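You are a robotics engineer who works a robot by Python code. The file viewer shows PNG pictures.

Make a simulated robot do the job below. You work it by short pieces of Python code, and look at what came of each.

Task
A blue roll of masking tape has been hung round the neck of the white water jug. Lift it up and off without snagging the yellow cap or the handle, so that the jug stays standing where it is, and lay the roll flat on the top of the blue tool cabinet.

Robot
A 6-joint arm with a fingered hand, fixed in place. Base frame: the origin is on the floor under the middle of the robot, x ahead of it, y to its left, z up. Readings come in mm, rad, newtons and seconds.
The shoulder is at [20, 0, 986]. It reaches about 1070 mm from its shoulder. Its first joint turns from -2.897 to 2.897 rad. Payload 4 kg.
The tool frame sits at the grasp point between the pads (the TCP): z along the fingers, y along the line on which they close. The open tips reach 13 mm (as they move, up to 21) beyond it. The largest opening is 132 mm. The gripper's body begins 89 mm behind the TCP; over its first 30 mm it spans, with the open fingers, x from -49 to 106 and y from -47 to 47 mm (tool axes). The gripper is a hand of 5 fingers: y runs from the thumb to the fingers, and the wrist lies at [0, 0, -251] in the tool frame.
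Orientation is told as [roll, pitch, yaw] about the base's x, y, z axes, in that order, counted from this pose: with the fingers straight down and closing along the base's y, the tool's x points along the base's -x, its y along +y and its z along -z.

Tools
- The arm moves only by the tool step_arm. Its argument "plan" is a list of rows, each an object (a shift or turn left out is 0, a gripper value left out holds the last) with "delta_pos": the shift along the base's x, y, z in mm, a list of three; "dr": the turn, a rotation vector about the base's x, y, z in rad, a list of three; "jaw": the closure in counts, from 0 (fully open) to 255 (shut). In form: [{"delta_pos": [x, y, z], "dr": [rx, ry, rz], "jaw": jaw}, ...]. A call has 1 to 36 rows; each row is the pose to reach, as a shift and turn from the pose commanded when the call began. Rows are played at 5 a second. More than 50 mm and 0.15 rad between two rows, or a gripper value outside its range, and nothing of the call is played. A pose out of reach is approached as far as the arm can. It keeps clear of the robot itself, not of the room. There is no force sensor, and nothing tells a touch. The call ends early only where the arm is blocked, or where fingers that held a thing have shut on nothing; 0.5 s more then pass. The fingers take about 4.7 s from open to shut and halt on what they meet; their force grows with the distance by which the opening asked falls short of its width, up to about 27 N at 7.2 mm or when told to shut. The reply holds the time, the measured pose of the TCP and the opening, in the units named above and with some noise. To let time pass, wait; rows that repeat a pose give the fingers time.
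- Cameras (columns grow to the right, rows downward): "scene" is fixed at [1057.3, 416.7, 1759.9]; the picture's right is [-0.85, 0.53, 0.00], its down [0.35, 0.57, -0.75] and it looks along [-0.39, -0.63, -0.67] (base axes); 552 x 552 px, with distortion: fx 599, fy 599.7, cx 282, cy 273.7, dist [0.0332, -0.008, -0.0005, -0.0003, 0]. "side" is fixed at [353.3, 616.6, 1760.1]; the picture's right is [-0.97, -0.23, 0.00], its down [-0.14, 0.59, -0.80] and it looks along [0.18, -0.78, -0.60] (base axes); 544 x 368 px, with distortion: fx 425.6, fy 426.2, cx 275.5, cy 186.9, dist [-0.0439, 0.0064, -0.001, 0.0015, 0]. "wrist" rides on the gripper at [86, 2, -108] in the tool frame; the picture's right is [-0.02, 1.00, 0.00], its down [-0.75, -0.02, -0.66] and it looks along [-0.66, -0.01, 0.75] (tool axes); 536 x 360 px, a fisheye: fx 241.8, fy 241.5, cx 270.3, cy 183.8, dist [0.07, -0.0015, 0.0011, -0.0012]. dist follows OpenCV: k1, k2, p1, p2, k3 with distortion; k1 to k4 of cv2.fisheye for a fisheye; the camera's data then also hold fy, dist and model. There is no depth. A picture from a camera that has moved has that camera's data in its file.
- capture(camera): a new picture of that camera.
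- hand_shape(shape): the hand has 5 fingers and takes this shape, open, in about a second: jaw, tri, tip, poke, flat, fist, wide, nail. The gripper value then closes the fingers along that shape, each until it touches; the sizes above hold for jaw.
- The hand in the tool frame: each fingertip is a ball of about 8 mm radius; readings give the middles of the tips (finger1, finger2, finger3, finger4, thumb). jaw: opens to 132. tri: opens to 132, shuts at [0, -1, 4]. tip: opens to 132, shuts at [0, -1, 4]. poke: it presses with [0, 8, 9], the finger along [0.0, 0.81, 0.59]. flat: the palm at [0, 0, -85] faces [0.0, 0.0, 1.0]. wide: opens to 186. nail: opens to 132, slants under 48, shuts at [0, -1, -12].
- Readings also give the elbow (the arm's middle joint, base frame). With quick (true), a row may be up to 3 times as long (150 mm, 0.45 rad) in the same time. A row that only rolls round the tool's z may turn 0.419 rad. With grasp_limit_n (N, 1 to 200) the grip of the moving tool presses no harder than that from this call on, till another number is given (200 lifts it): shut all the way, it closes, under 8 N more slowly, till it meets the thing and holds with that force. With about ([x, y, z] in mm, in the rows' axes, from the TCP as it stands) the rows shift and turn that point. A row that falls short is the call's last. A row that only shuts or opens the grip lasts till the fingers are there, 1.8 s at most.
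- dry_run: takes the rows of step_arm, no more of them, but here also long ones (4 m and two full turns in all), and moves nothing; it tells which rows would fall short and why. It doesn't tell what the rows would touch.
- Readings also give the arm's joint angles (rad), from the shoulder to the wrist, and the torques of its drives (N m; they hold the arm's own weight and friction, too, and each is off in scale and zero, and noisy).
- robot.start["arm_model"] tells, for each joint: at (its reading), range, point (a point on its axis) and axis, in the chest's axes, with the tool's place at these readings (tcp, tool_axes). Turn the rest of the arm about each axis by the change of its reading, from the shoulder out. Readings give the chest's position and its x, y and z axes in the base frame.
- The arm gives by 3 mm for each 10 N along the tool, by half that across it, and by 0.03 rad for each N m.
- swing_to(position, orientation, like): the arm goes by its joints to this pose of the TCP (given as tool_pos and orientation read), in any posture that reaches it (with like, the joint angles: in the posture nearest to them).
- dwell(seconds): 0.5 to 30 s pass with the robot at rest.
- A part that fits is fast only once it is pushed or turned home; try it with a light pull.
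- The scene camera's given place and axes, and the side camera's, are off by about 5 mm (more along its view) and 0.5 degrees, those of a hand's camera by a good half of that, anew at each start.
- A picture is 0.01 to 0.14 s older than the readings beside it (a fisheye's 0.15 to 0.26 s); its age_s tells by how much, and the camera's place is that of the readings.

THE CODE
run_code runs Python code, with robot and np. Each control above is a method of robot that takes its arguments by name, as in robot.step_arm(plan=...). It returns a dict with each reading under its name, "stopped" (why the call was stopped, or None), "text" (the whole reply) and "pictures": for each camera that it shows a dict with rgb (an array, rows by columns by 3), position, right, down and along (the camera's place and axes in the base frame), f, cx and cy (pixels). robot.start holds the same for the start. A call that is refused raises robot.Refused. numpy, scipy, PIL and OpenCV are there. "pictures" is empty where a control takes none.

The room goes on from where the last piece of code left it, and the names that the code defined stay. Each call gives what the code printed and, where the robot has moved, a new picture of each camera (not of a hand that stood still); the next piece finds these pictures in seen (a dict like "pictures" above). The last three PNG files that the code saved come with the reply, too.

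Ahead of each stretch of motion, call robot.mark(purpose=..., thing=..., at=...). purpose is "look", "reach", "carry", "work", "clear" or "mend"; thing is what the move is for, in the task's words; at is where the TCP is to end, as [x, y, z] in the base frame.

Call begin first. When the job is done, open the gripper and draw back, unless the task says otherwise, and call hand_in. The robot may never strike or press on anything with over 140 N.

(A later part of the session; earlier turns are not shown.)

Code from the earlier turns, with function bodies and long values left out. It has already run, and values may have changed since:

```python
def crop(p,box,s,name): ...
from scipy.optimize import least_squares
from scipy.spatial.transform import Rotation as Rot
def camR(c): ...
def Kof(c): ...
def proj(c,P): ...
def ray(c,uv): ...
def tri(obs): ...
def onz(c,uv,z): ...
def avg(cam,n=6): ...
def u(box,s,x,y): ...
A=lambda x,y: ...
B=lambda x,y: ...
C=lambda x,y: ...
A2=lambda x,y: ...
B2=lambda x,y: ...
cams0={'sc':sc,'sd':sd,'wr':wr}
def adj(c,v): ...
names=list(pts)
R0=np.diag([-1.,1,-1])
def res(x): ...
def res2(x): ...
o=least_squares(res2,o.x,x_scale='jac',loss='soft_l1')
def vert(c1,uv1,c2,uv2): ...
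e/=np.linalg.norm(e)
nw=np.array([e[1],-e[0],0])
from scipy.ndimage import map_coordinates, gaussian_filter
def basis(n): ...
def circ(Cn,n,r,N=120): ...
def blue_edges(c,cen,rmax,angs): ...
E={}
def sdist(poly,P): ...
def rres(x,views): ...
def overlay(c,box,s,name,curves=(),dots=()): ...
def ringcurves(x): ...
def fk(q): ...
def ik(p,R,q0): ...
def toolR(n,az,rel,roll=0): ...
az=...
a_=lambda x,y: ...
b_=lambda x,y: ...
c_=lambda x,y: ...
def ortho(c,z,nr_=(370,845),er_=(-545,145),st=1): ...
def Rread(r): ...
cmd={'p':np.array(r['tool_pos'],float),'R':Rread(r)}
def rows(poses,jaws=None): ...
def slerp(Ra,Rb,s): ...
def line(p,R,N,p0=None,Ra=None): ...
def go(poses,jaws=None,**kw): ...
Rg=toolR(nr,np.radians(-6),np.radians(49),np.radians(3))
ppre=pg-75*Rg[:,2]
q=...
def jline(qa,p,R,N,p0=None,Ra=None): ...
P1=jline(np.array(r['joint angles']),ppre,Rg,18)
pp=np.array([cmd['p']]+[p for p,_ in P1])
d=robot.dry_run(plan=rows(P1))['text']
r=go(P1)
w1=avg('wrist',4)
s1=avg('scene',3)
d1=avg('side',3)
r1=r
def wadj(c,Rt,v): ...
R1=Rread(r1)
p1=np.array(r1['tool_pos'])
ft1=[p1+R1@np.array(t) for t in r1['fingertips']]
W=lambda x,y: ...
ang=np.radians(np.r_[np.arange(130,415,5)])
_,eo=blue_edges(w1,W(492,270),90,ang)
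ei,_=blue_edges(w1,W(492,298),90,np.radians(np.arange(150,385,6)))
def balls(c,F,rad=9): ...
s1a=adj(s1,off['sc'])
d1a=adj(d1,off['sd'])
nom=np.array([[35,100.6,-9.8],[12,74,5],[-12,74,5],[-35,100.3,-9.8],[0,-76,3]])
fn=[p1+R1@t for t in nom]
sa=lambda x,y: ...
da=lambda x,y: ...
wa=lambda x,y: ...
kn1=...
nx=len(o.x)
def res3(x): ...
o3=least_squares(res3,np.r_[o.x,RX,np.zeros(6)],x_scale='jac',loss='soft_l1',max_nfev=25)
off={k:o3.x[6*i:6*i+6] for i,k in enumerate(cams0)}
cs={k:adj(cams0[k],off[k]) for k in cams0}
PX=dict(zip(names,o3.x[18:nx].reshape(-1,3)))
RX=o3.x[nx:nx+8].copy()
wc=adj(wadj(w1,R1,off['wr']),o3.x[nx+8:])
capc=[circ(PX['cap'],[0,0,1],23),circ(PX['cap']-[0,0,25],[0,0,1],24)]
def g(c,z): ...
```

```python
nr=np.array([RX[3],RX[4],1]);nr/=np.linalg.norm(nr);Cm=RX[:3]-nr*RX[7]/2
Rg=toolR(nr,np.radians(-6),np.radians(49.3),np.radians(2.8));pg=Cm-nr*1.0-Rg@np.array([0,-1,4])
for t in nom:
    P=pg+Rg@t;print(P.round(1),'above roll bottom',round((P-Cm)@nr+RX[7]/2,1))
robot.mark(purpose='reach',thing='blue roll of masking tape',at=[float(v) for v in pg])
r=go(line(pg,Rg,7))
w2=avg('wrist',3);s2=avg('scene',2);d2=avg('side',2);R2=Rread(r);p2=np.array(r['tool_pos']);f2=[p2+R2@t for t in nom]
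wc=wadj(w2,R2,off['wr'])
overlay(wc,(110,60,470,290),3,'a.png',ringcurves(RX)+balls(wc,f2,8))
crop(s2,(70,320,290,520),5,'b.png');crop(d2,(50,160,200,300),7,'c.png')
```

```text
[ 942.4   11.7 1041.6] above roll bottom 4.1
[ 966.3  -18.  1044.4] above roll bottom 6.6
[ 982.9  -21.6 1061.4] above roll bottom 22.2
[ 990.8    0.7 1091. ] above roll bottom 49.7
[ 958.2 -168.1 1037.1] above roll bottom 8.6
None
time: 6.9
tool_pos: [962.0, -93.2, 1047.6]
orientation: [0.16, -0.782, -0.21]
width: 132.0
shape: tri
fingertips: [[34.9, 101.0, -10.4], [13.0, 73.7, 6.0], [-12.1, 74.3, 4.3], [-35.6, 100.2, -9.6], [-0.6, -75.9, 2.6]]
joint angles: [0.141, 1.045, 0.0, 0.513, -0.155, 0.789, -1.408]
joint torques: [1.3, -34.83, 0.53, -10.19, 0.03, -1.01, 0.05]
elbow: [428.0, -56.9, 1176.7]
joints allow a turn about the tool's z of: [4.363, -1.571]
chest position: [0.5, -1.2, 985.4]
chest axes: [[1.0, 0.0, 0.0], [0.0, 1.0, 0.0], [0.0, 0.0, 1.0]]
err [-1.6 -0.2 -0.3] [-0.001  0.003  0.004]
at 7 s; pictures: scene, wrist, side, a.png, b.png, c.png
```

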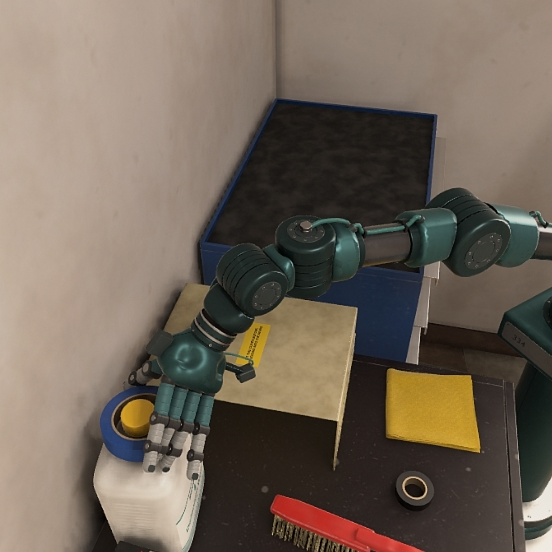

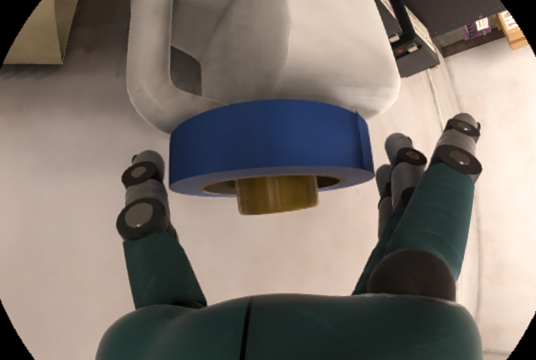

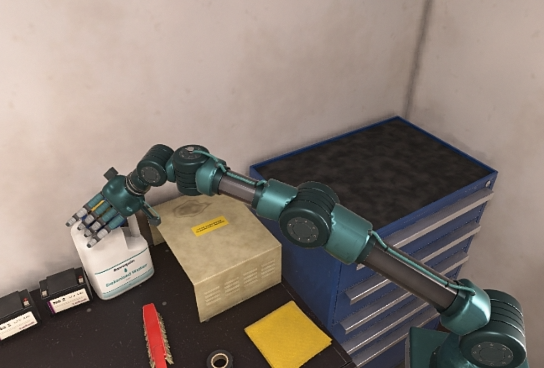

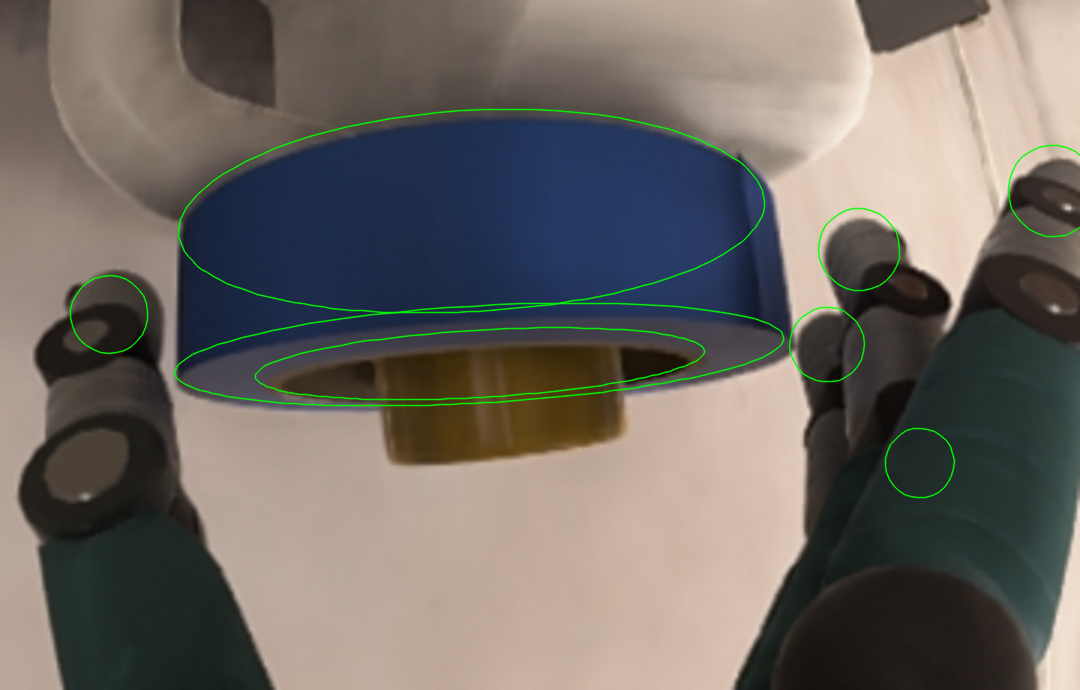

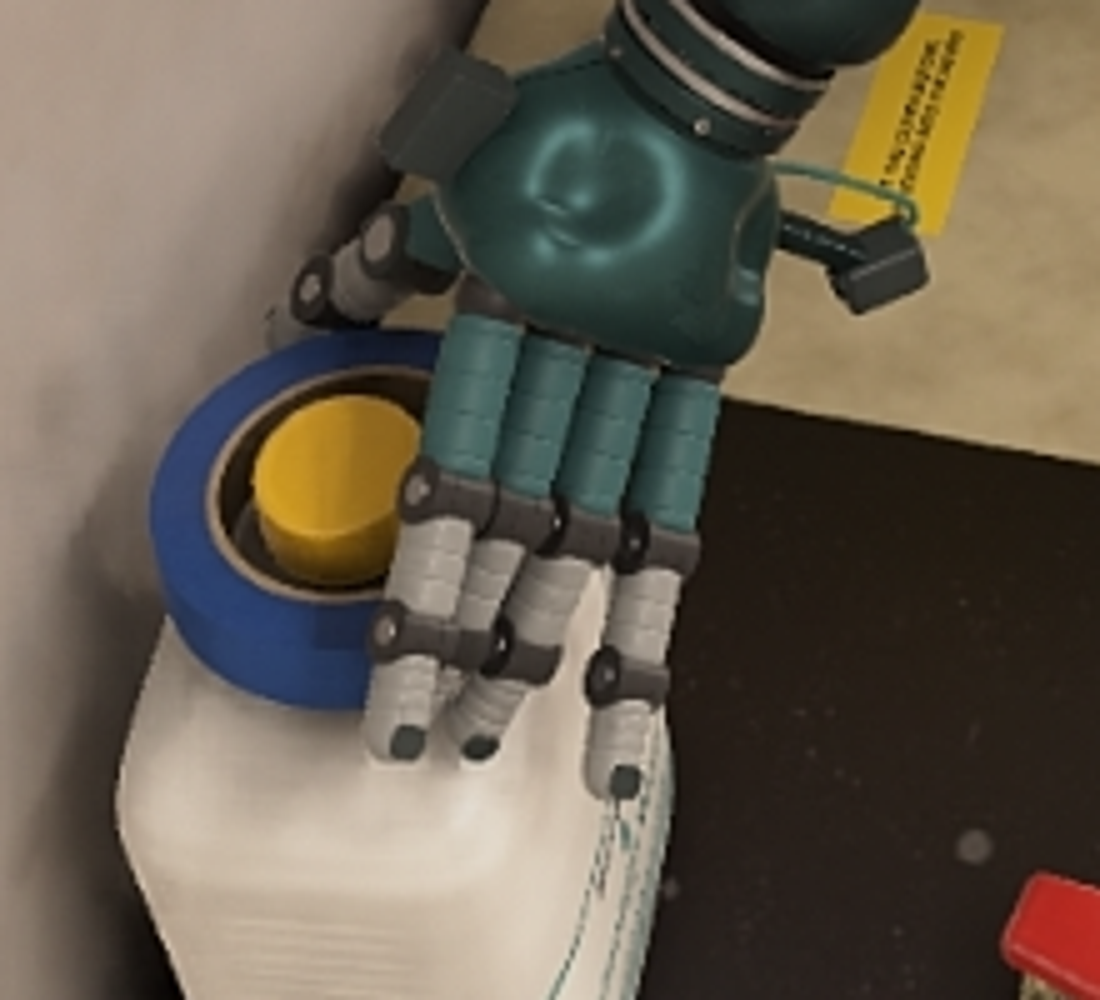

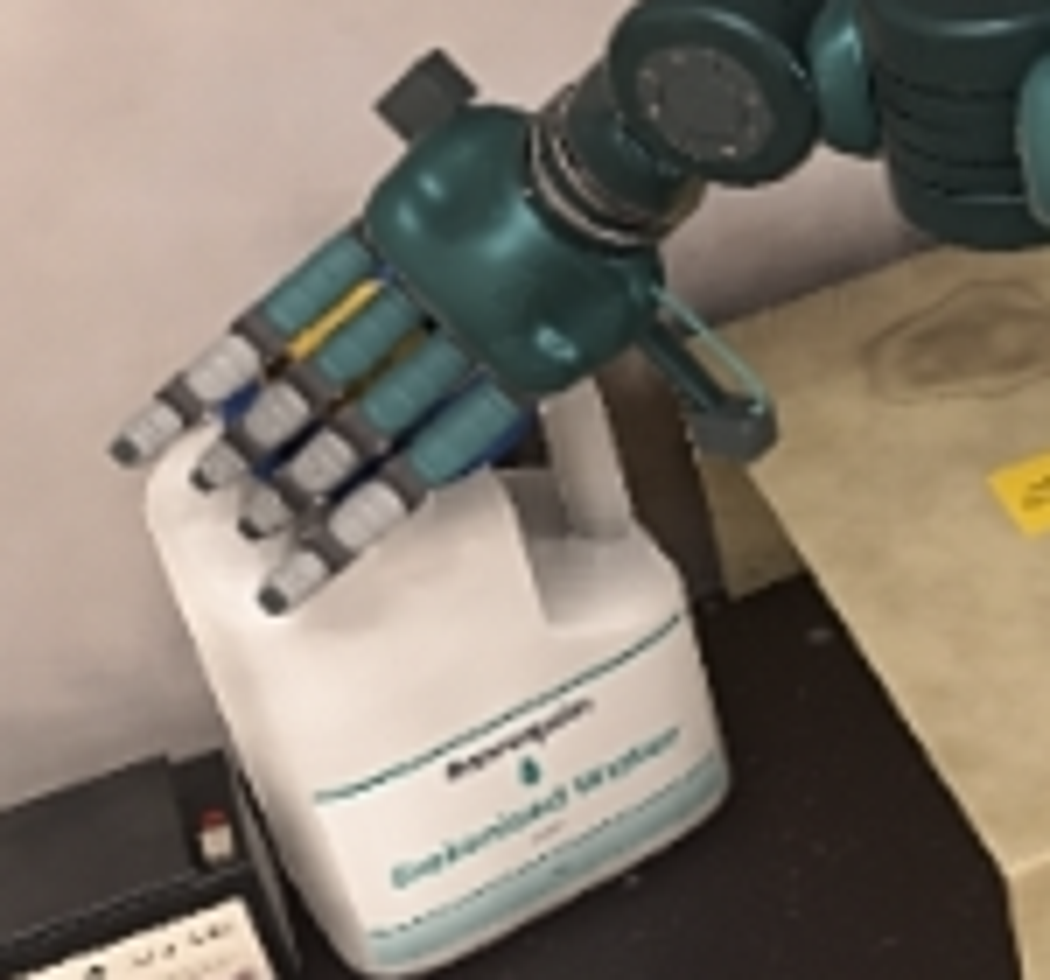

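```python
r=go([(cmd['p'],cmd['R'])],[255],grasp_limit_n=14)
w3=avg('wrist',3);s3=avg('scene',2);R3=Rread(r);p3=np.array(r['tool_pos']);f3=[p3+R3@np.array(t) for t in r['fingertips']];r3=r
wc=wadj(w3,R3,off['wr'])
overlay(wc,(110,60,470,290),3,'a.png',ringcurves(RX)+balls(wc,f3,8))
overlay(adj(s3,off['sc']),(70,320,290,520),5,'b.png',ringcurves(RX))
```

```text
None
time: 9.1
tool_pos: [962.1, -93.4, 1047.4]
orientation: [0.16, -0.782, -0.21]
width: 103.2
shape: tri
fingertips: [[35.0, 90.1, -2.7], [11.4, 58.0, 5.1], [-12.5, 58.8, 4.8], [-35.0, 90.1, -2.9], [-0.5, -63.0, 3.2]]
joint angles: [0.141, 1.044, 0.0, 0.515, -0.155, 0.787, -1.41]
joint torques: [1.27, -34.75, 0.43, -10.94, -0.01, -1.03, 0.05]
elbow: [428.0, -56.9, 1176.7]
joints allow a turn about the tool's z of: [4.363, -1.571]
chest position: [0.5, -1.2, 985.4]
chest axes: [[1.0, 0.0, 0.0], [0.0, 1.0, 0.0], [0.0, 0.0, 1.0]]
err [-1.5 -0.4 -0.5] [-0.001  0.003  0.004]
at 9 s; pictures: scene, wrist, side, a.png, b.png
```

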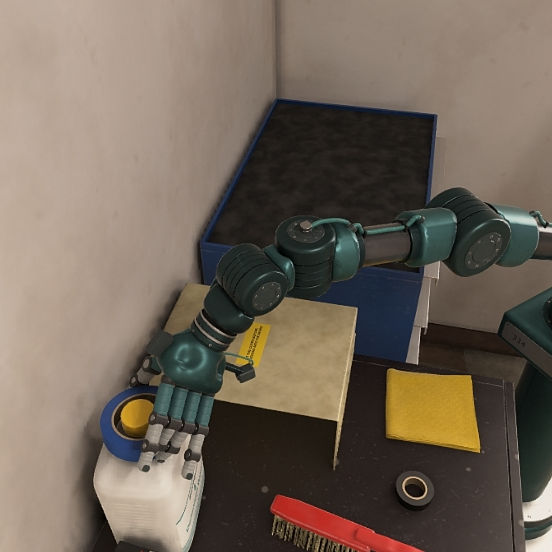

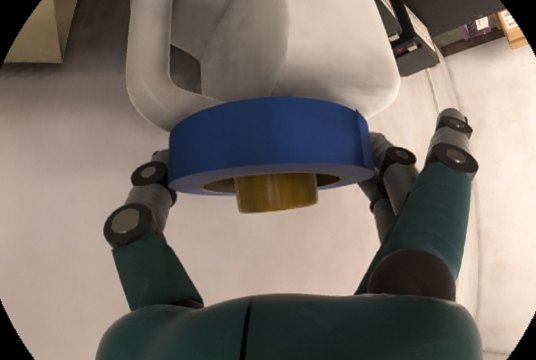

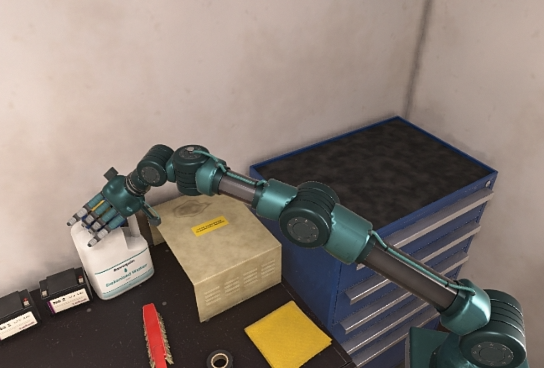

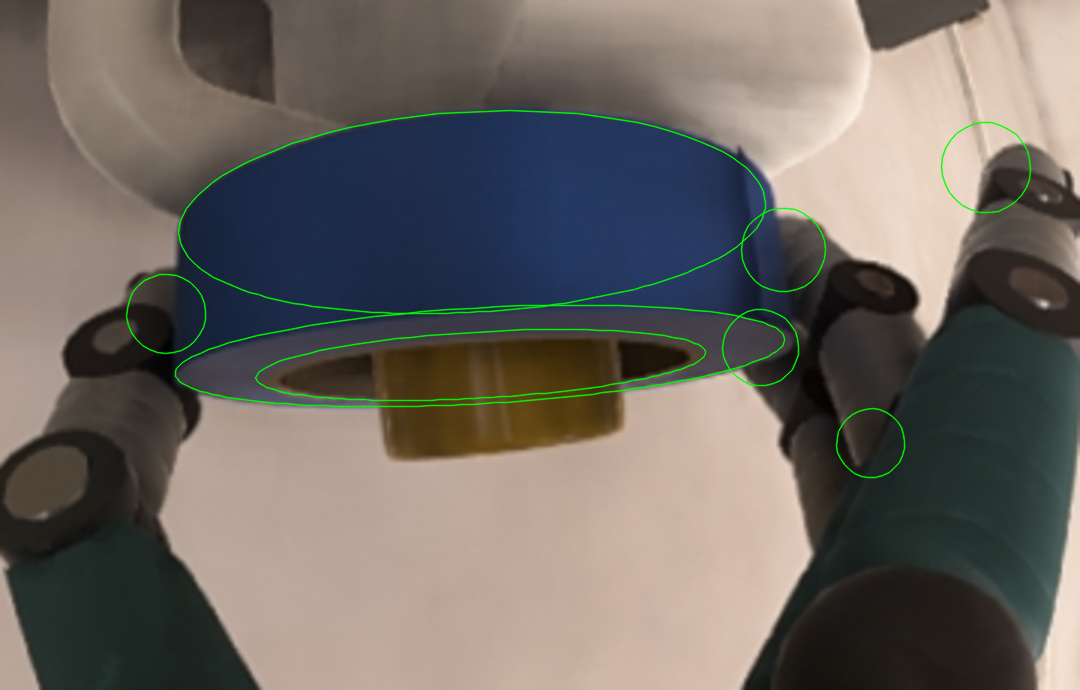

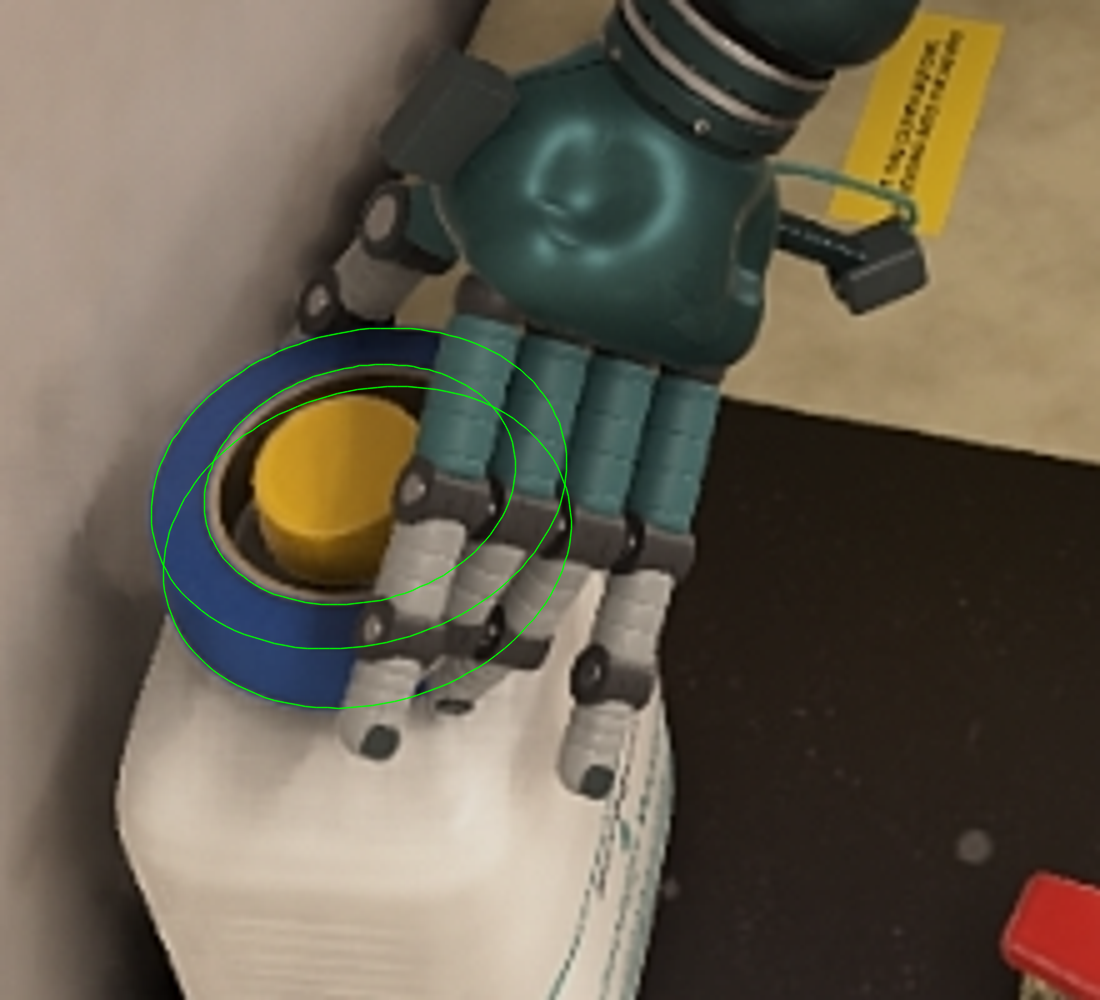

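```python
pG,RG=cmd['p'].copy(),cmd['R'].copy()
ct=R3.T@(Cm-p3);nt=R3.T@nr;print(ct,nt)
ax=np.array([np.sin(.1),np.cos(.1),0])
Rl=Rot.from_rotvec(-ax*np.radians(7)).as_matrix()@RG
pl=pG+RG@ct+np.array([3,0.5,62])-Rl@ct
PL=line(pl,Rl,9)
d=robot.dry_run(plan=rows(PL))['text'];print(d);assert 'every row' in d
print(ik(pl,Rl,r['joint angles']))
robot.mark(purpose='carry',thing='blue roll of masking tape',at=[float(v) for v in pl])
r=go(PL)
w4=avg('wrist',4);s4=avg('scene',3);d4=avg('side',2);R4=Rread(r);p4=np.array(r['tool_pos']);f4=[p4+R4@np.array(t) for t in r['fingertips']];r4=r
def ringat(p,R,ct,nt):
    n=R@nt;return np.r_[p+R@ct+n*RX[7]/2,n[:2]/n[2],RX[5:]]
X4=ringat(p4,R4,ct,nt);wc=wadj(w4,R4,off['wr'])
overlay(wc,(110,0,470,290),3,'a.png',ringcurves(X4)+balls(wc,f4,8))
overlay(adj(s4,off['sc']),(50,290,290,520),4,'b.png',ringcurves(X4))
```

```text
[-2.0056584  -0.34816709  3.95775968] [-0.64927619  0.04757425 -0.75906332]
every row is in reach
fingertips at the last pose, as now bent (base frame): [[952.0, 1.0, 1093.0], [968.0, -34.0, 1103.0], [983.0, -36.0, 1122.0], [994.0, -9.0, 1148.0], [963.0, -155.0, 1100.0]]
(array([ 0.13951861,  0.96743994,  0.        ,  0.57242351, -0.1438952 ,  0.68246668, -1.4213295 ]), np.float64(1.8958335650467813e-13))
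None
time: 11.2
tool_pos: [965.0, -92.9, 1108.4]
orientation: [0.177, -0.902, -0.226]
width: 104.8
shape: tri
fingertips: [[35.1, 80.7, 1.9], [12.4, 57.3, 5.5], [-11.9, 58.2, 5.4], [-35.2, 81.1, 3.3], [0.1, -64.0, 3.3]]
joint angles: [0.14, 0.967, 0.0, 0.574, -0.143, 0.684, -1.426]
joint torques: [1.23, -34.35, 0.34, -11.17, 0.1, -1.21, 0.1]
elbow: [412.0, -53.8, 1209.6]
joints allow a turn about the tool's z of: [4.363, -1.571]
chest position: [0.5, -1.2, 985.4]
chest axes: [[1.0, 0.0, 0.0], [0.0, 1.0, 0.0], [0.0, 0.0, 1.0]]
err [-1.5 -0.4 -1. ] [-0.004  0.005  0.001]
at 11 s; pictures: scene, wrist, side, a.png, b.png
```

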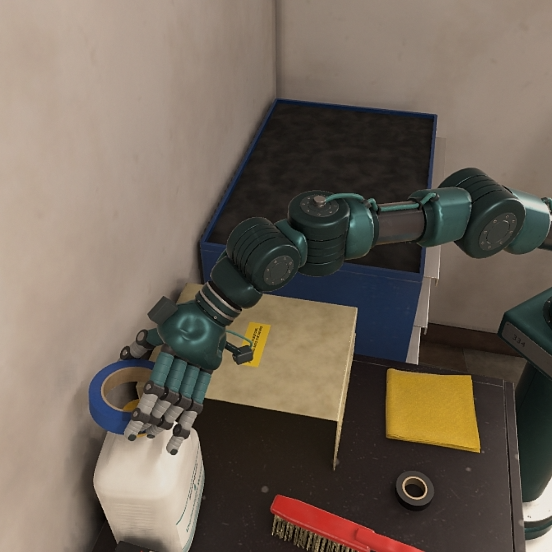

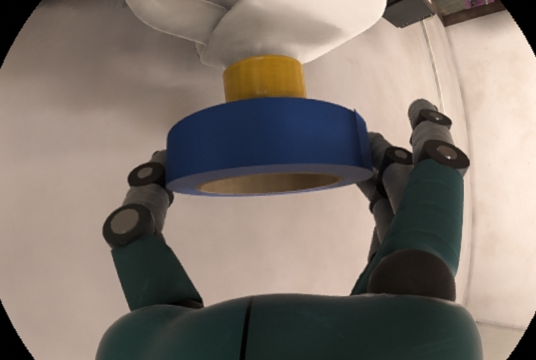

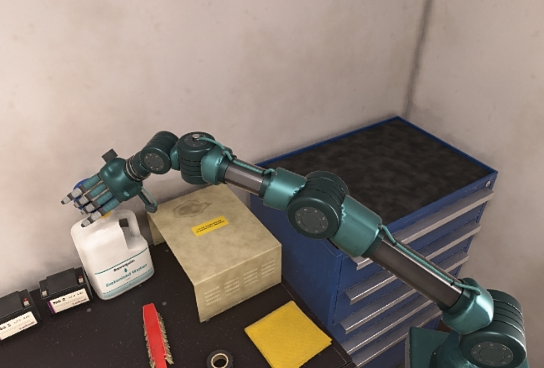

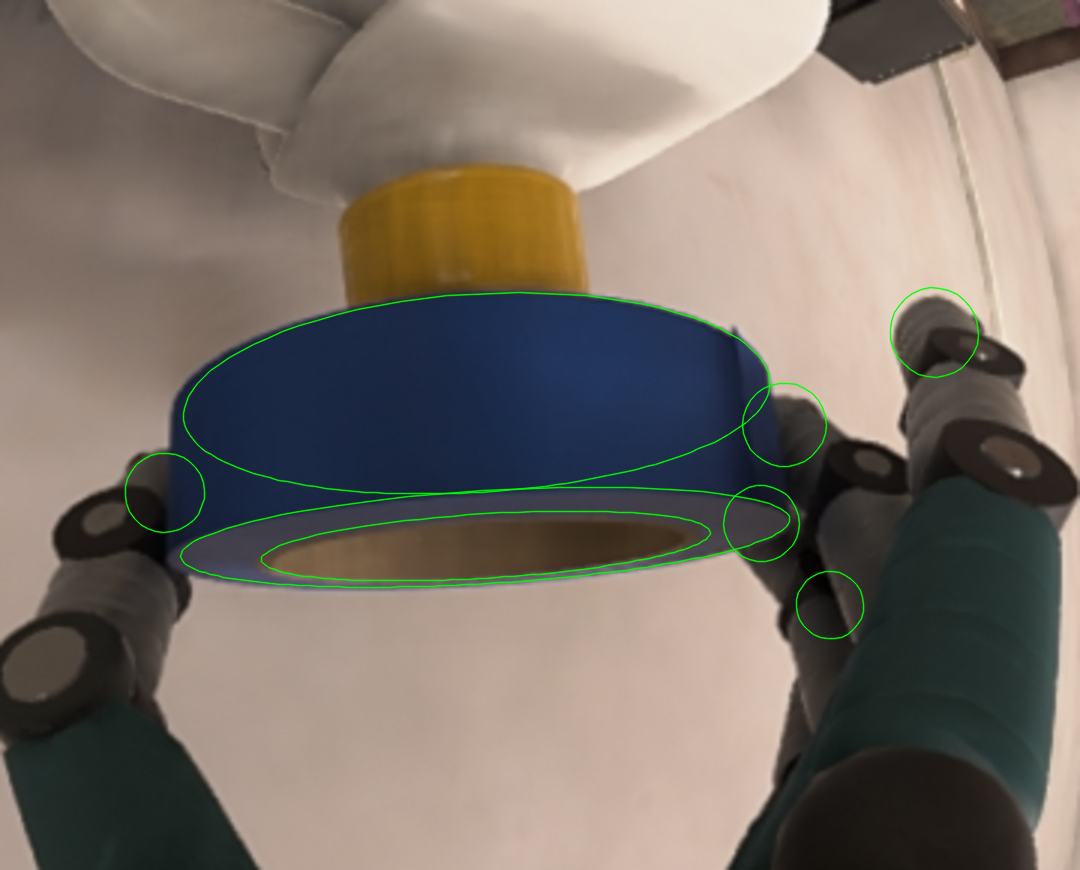

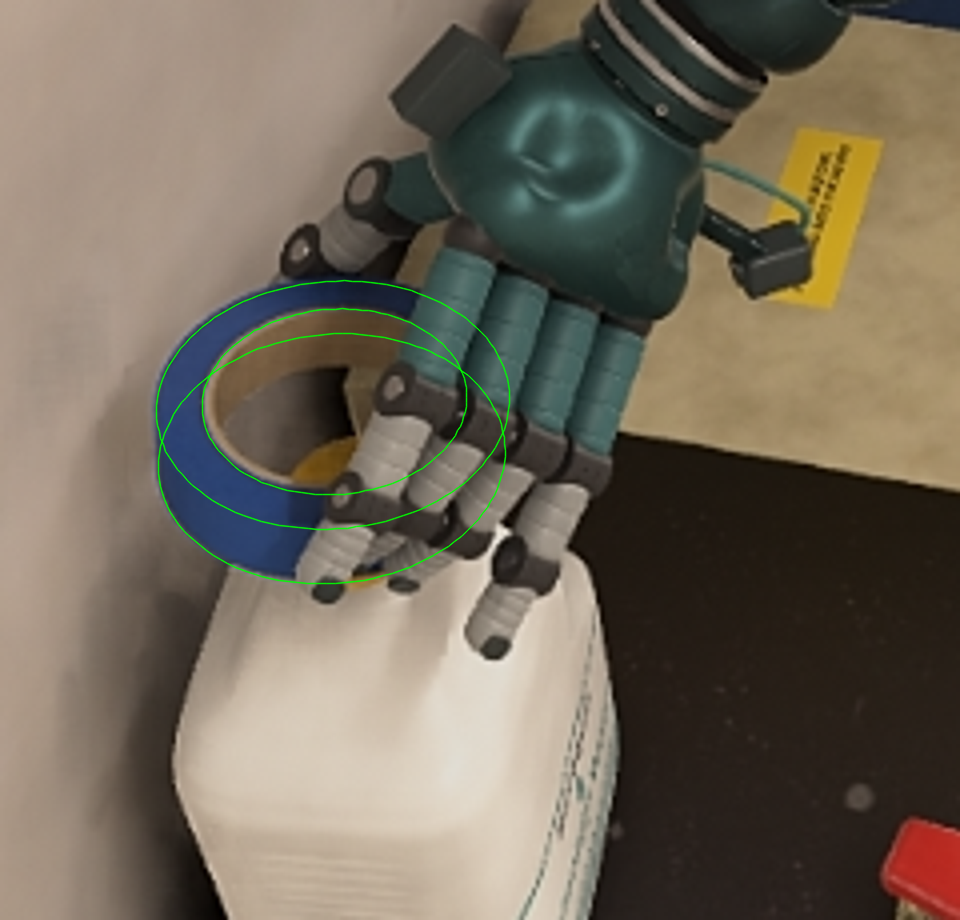

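```python
def fit_inhand(w,R,p,X0,extra=()):
    wc=wadj(w,R,off['wr'])
    _,eo=blue_edges(w,np.array([270,140.]),125,np.radians(np.r_[np.arange(20,165,4),np.arange(180,335,4)]))
    def rr(v):
        x=np.r_[v,RX[5:]];return np.r_[rres(x,[(wc,([],eo))]+list(extra)),(v[:3]-X0[:3])/4,(v[3:]-X0[3:5])/.05]
    f=least_squares(rr,X0[:5],loss='soft_l1',f_scale=.5,x_scale=[1,1,1,.02,.02]);x=np.r_[f.x,RX[5:]]
    n=np.r_[x[3:5],1];n/=np.linalg.norm(n)
    overlay(wc,(110,0,470,290),3,'a.png',ringcurves(x),[eo])
    return R.T@(x[:3]-n*x[7]/2-p),R.T@n,x
ct4,nt4,x4=fit_inhand(w4,R4,p4,X4);print(ct4,nt4)
rr_=robot.capture(camera='side');print(rr_['fingertips'],rr_['width'])
ZM=961.0
Pc=620*nw-50*e;az=np.arctan2(Pc[1],Pc[0]-20);print(Pc,np.degrees(az))
def placeR(nt,ct,tilt):
    f=np.array([0,0,1.])-nt*nt[2];f/=np.linalg.norm(f);T=np.c_[f,np.cross(nt,f),nt]
    R=Rot.from_euler('z',az).as_matrix()@T.T
    d=R@(np.array([35,94,-5])-ct);d[2]=0;d/=np.linalg.norm(d)
    return Rot.from_rotvec(np.cross(d,[0,0,1])*tilt).as_matrix()@R
Rp=placeR(nt4,ct4,np.radians(3))
pa=Pc+np.array([0,0,ZM+28+RX[7]/2])-Rp@ct4
P0=cmd['p'];Bz=np.array([P0,P0+.45*(pa-P0)*[1,1,0]+[0,0,5],pa+[0,0,75],pa])
tt=np.linspace(0,1,400)[:,None];cur=(1-tt)**3*Bz[0]+3*tt*(1-tt)**2*Bz[1]+3*tt**2*(1-tt)*Bz[2]+tt**3*Bz[3]
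L=np.r_[0,np.cumsum(np.linalg.norm(np.diff(cur,axis=0),axis=1))];N=26;t=np.arange(1,N+1)/N;ss=3*t**2-2*t**3
PC=[(np.array([np.interp(s*L[-1],L,cur[:,k]) for k in range(3)]),slerp(cmd['R'],Rp,s)) for s in ss]
q=np.array(r['joint angles'])
for p,R in PC:
    q,er=ik(p,R,q);bot=circ(p+R@(ct4-nt4*12.5),R@nt4,56);F=np.array([p+R@np.array(t) for t in rr_['fingertips']]);cam=p+R@np.array([96,2,-100])
    print(p.round(),q.round(2),round(er,1),'roll low',bot[:,2].min().round(),'fing low',(F[:,2].min()-8).round(),'cam',cam[2].round(),'wall',(850-max((bot@nw).max(),(F@nw).max()+10)).round(),'e',(p@e).round())
print(robot.dry_run(plan=rows(PC))['text'])
```

```text
[ 2.506814   -4.25891974 18.3351107 ] [-0.7918455   0.05637507 -0.60811393]
Traceback (most recent call last):
  File "code16", line 12, in <module>
    rr_=robot.capture(camera='side');print(rr_['fingertips'],rr_['width'])
                                           ~~~^^^^^^^^^^^^^^
KeyError: 'fingertips'
at 11 s; pictures: a.png
```

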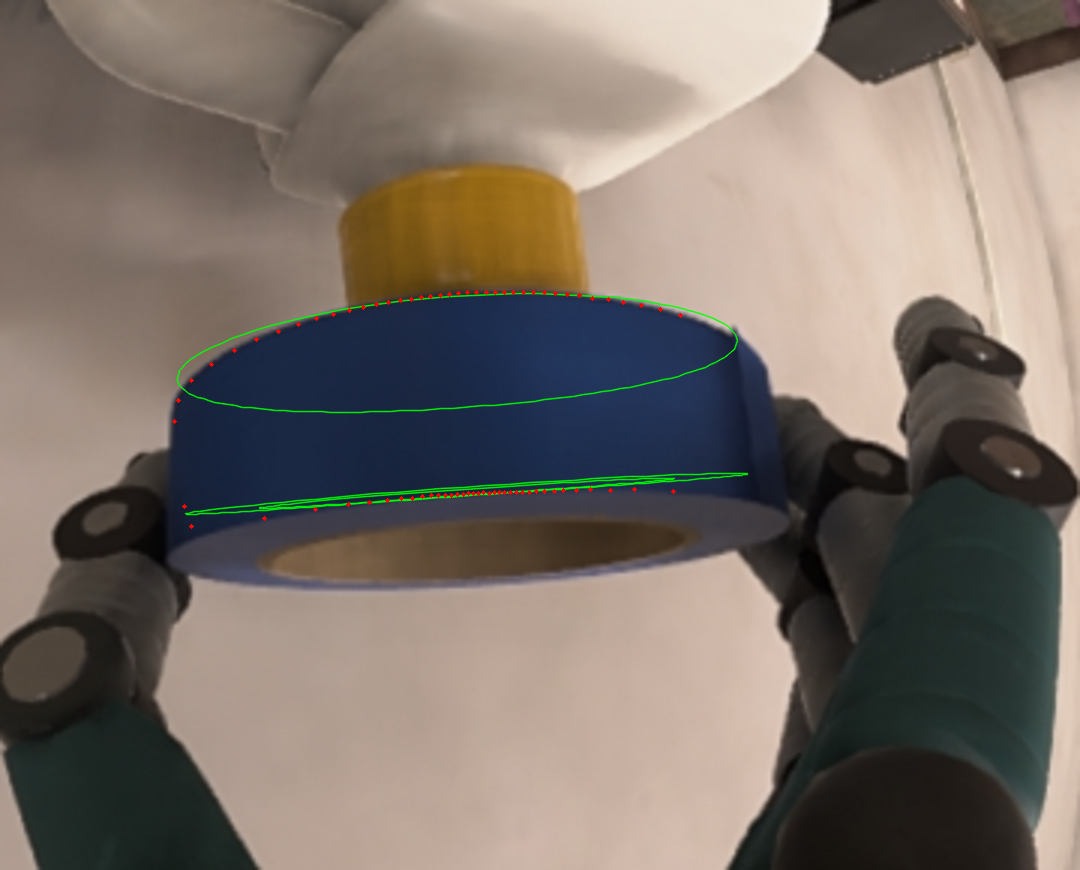

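```python
Wb=lambda L:np.array([u((110,0),3,x,y) for x,y in L])
sil=Wb([(520,292),(400,301),(300,324),(235,351),(190,383),(171,430),(168,520),(168,558),(200,577),(270,587),(400,590),(550,579),(680,559),(760,540),(790,517),(620,301),(680,315)])
near=Wb([(265,520),(400,500),(520,492),(675,492)])
wc=wadj(w4,R4,off['wr'])
def rr(v):
    x=np.r_[v,RX[5:]];n=np.r_[v[3:5],1]
    return np.r_[rres(x,[(wc,([],sil))]),sdist(proj(wc,circ(x[:3],n,x[5])),near),(v[:3]-X4[:3])/3,(v[3:]-X4[3:5])/.05]
f=least_squares(rr,X4[:5],x_scale=[1,1,1,.02,.02]);x4=np.r_[f.x,RX[5:]];n=np.r_[x4[3:5],1];n/=np.linalg.norm(n)
ct4,nt4=R4.T@(x4[:3]-n*x4[7]/2-p4),R4.T@n;print(ct4,nt4,ct,nt)
overlay(wc,(110,0,470,290),3,'a.png',ringcurves(x4),[sil,near])
ZM=961.0
Pc=620*nw-50*e;az=np.arctan2(Pc[1],Pc[0]-20);print(Pc,np.degrees(az))
def placeR(nt,ct,tilt):
    f=np.array([0,0,1.])-nt*nt[2];f/=np.linalg.norm(f);T=np.c_[f,np.cross(nt,f),nt]
    R=Rot.from_euler('z',az).as_matrix()@T.T
    d=R@(np.array([35,94,-5])-ct);d[2]=0;d/=np.linalg.norm(d)
    return Rot.from_rotvec(np.cross(d,[0,0,1])*tilt).as_matrix()@R
Rp=placeR(nt4,ct4,np.radians(3))
pa=Pc+np.array([0,0,ZM+28+RX[7]/2])-Rp@ct4
P0=cmd['p'];Bz=np.array([P0,P0+.45*(pa-P0)*[1,1,0]+[0,0,5],pa+[0,0,75],pa])
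tt=np.linspace(0,1,400)[:,None];cur=(1-tt)**3*Bz[0]+3*tt*(1-tt)**2*Bz[1]+3*tt**2*(1-tt)*Bz[2]+tt**3*Bz[3]
L=np.r_[0,np.cumsum(np.linalg.norm(np.diff(cur,axis=0),axis=1))];N=26;t=np.arange(1,N+1)/N;ss=3*t**2-2*t**3
PC=[(np.array([np.interp(s*L[-1],L,cur[:,k]) for k in range(3)]),slerp(cmd['R'],Rp,s)) for s in ss]
q=np.array(r['joint angles'])
for p,R in PC:
    q,er=ik(p,R,q);bot=circ(p+R@(ct4-nt4*12.5),R@nt4,56);F=np.array([p+R@np.array(t) for t in r['fingertips']]);cam=p+R@np.array([96,2,-100])
    print(p.round(),q.round(2),round(er,1),'roll low',bot[:,2].min().round(),'fing low',(F[:,2].min()-8).round(),'cam',cam[2].round(),'wall',(850-max((bot@nw).max(),(F@nw).max()+10)).round(),'e',(p@e).round())
print(robot.dry_run(plan=rows(PC))['text'])
```

```text
[-1.20956225 -1.6011412   2.2641798 ] [-0.65111242  0.05506062 -0.75698147] [-2.0056584  -0.34816709  3.95775968] [-0.64927619  0.04757425 -0.75906332]
[ 401.94226989 -474.70244541    0.        ] -51.18008737227385
[ 964.  -94. 1109.] [ 0.14  0.95  0.    0.6  -0.14  0.67 -1.42] 0.0 roll low 1085.0 fing low 1082.0 cam 1095.0 wall 43.0 e 617.0
[ 957.  -99. 1110.] [ 0.15  0.92  0.    0.67 -0.13  0.64 -1.43] 0.0 roll low 1085.0 fing low 1082.0 cam 1095.0 wall 45.0 e 608.0
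[ 945. -107. 1110.] [ 0.15  0.87  0.    0.76 -0.12  0.6  -1.43] 0.0 roll low 1085.0 fing low 1083.0 cam 1096.0 wall 48.0 e 594.0
[ 929. -118. 1110.] [ 0.16  0.82  0.    0.86 -0.11  0.55 -1.43] 0.0 roll low 1086.0 fing low 1083.0 cam 1097.0 wall 51.0 e 576.0
[ 910. -131. 1110.] [ 0.18  0.77  0.    0.97 -0.09  0.51 -1.43] 0.0 roll low 1086.0 fing low 1083.0 cam 1098.0 wall 56.0 e 553.0
[ 887. -146. 1110.] [ 0.19  0.71  0.    1.08 -0.08  0.47 -1.43] 0.0 roll low 1086.0 fing low 1083.0 cam 1099.0 wall 61.0 e 526.0
[ 862. -163. 1109.] [ 0.22  0.65  0.    1.18 -0.07  0.43 -1.43] 0.0 roll low 1086.0 fing low 1083.0 cam 1100.0 wall 67.0 e 496.0
[ 834. -181. 1108.] [ 0.24  0.6   0.    1.28 -0.05  0.39 -1.42] 0.0 roll low 1086.0 fing low 1083.0 cam 1100.0 wall 73.0 e 463.0
[ 804. -201. 1107.] [ 0.27  0.54  0.    1.37 -0.04  0.36 -1.42] 0.0 roll low 1085.0 fing low 1082.0 cam 1101.0 wall 80.0 e 428.0
[ 773. -222. 1105.] [ 0.3   0.49  0.    1.46 -0.04  0.34 -1.41] 0.0 roll low 1084.0 fing low 1081.0 cam 1101.0 wall 87.0 e 391.0
[ 741. -244. 1103.] [ 0.34  0.44  0.    1.54 -0.03  0.32 -1.41] 0.0 roll low 1082.0 fing low 1079.0 cam 1100.0 wall 95.0 e 353.0
[ 707. -267. 1101.] [ 0.38  0.4   0.    1.62 -0.03  0.3  -1.4 ] 0.0 roll low 1080.0 fing low 1077.0 cam 1099.0 wall 102.0 e 313.0
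[ 674. -289. 1097.] [ 0.43  0.36  0.    1.69 -0.02  0.28 -1.4 ] 0.0 roll low 1077.0 fing low 1074.0 cam 1098.0 wall 110.0 e 273.0
[ 640. -312. 1093.] [ 0.48  0.32  0.    1.75 -0.03  0.27 -1.4 ] 0.0 roll low 1074.0 fing low 1070.0 cam 1096.0 wall 118.0 e 234.0
[ 607. -334. 1089.] [ 0.53  0.29  0.    1.81 -0.03  0.26 -1.41] 0.0 roll low 1070.0 fing low 1066.0 cam 1093.0 wall 126.0 e 195.0
[ 575. -356. 1084.] [ 0.59  0.26  0.    1.85 -0.04  0.25 -1.41] 0.0 roll low 1065.0 fing low 1061.0 cam 1090.0 wall 133.0 e 156.0
[ 544. -377. 1078.] [ 0.65  0.24  0.    1.89 -0.04  0.24 -1.42] 0.0 roll low 1060.0 fing low 1055.0 cam 1085.0 wall 141.0 e 120.0
[ 515. -396. 1071.] [ 0.7   0.23  0.    1.93 -0.05  0.23 -1.43] 0.0 roll low 1053.0 fing low 1048.0 cam 1080.0 wall 147.0 e 85.0
[ 487. -414. 1063.] [ 0.76  0.22  0.    1.96 -0.06  0.22 -1.44] 0.0 roll low 1046.0 fing low 1040.0 cam 1074.0 wall 154.0 e 53.0
[ 463. -431. 1055.] [ 0.81  0.22  0.    1.98 -0.07  0.21 -1.45] 0.0 roll low 1038.0 fing low 1032.0 cam 1067.0 wall 160.0 e 24.0
[ 442. -445. 1046.] [ 0.85  0.22  0.    2.   -0.07  0.2  -1.46] 0.0 roll low 1029.0 fing low 1023.0 cam 1059.0 wall 165.0 e -1.0
[ 424. -457. 1036.] [ 0.89  0.23  0.    2.02 -0.07  0.18 -1.47] 0.0 roll low 1019.0 fing low 1013.0 cam 1050.0 wall 169.0 e -21.0
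[ 412. -465. 1025.] [ 0.91  0.24  0.    2.04 -0.07  0.16 -1.48] 0.0 roll low 1008.0 fing low 1002.0 cam 1040.0 wall 172.0 e -37.0
[ 404. -470. 1014.] [ 0.92  0.25  0.    2.05 -0.07  0.13 -1.48] 0.0 roll low 997.0 fing low 991.0 cam 1029.0 wall 173.0 e -45.0
[ 402. -472. 1006.] [ 0.92  0.27  0.    2.06 -0.06  0.11 -1.47] 0.0 roll low 989.0 fing low 982.0 cam 1021.0 wall 174.0 e -48.0
[ 402. -472. 1003.] [ 0.92  0.27  0.    2.07 -0.06  0.11 -1.47] 0.0 roll low 986.0 fing low 979.0 cam 1018.0 wall 174.0 e -48.0
every row is in reach
fingertips at the last pose, as now bent (base frame): [[456.0, -404.0, 986.0], [446.0, -434.0, 997.0], [456.0, -449.0, 1012.0], [483.0, -451.0, 1031.0], [351.0, -510.0, 993.0]]
at 11 s; pictures: scene, wrist, side, a.png
```

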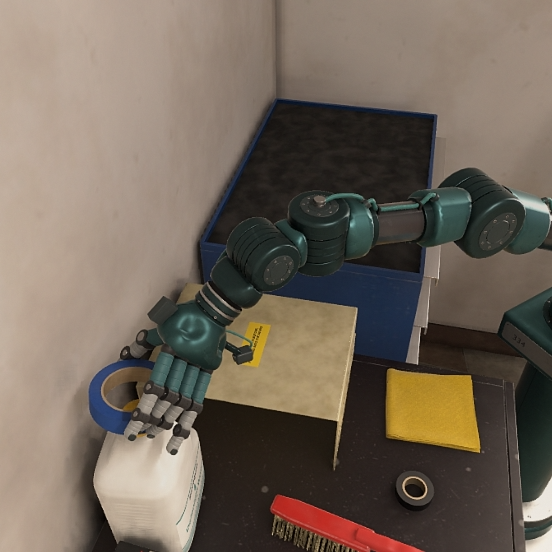

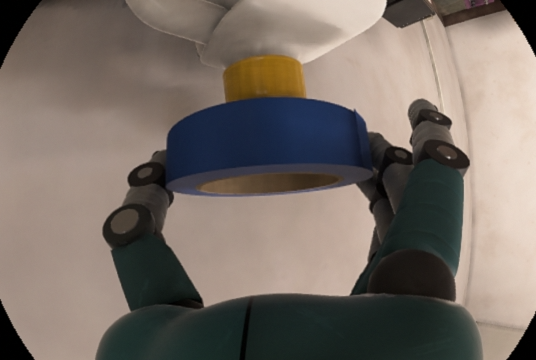

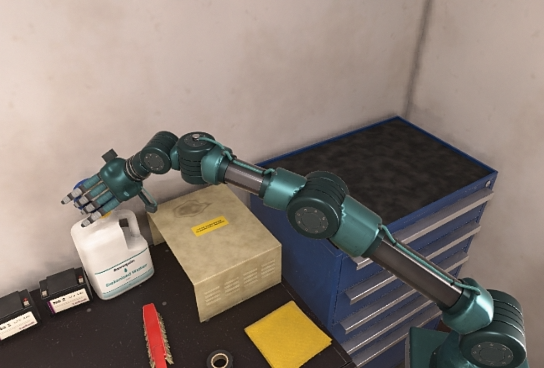

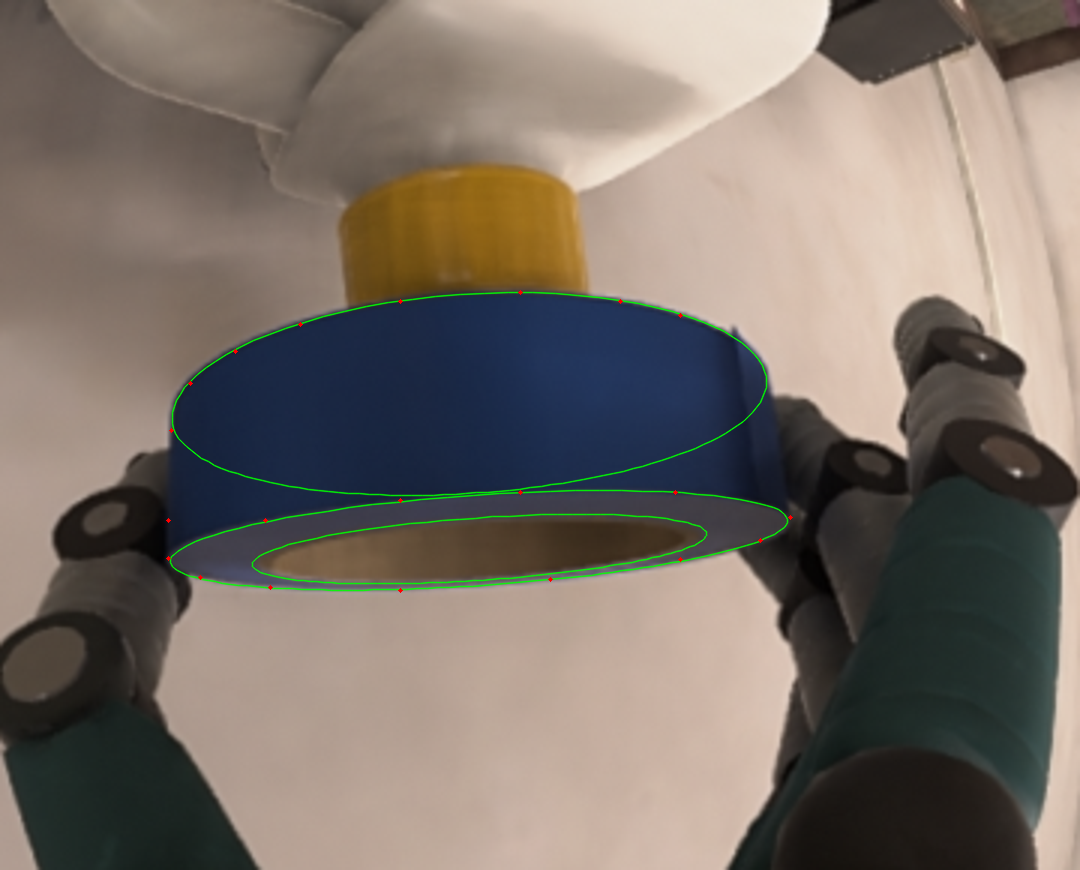

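```python
robot.mark(purpose='carry',thing='blue roll of masking tape',at=[float(v) for v in pa-[0,0,25]])
r=go(PC,[255]*23+[80]*3)
import time;time.sleep(1.0)
w5=avg('wrist',4);s5=avg('scene',3);d5=avg('side',3);R5=Rread(r);p5=np.array(r['tool_pos']);f5=[p5+R5@np.array(t) for t in r['fingertips']];r5=r
X5=ringat(p5,R5,ct4,nt4);wc=wadj(w5,R5,off['wr'])
overlay(wc,(90,0,500,290),3,'a.png',ringcurves(X5)+balls(wc,f5,8))
overlay(adj(s5,off['sc']),(240,80,420,240),6,'b.png',ringcurves(X5))
overlay(adj(d5,off['sd']),(280,100,430,220),7,'c.png',ringcurves(X5))
```

```text
None
time: 16.9
tool_pos: [400.5, -472.1, 1003.0]
orientation: [0.132, -0.689, -1.047]
width: 104.4
shape: tri
fingertips: [[34.6, 77.9, 4.5], [12.4, 57.3, 5.5], [-11.9, 58.2, 5.4], [-35.6, 78.2, 4.4], [0.1, -64.0, 3.3]]
joint angles: [0.922, 0.269, 0.0, 2.066, -0.054, 0.11, -1.47]
joint torques: [1.67, -17.12, 0.45, -9.09, -0.26, -1.07, 0.08]
elbow: [115.1, -128.4, 1411.3]
joints allow a turn about the tool's z of: [4.363, -1.396]
chest position: [0.5, -1.2, 985.4]
chest axes: [[1.0, 0.0, 0.0], [0.0, 1.0, 0.0], [0.0, 0.0, 1.0]]
err [-1.3 -0.2  0.4] [-0.001  0.003 -0.004]
at 17 s; pictures: scene, wrist, side, a.png, b.png, c.png
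```

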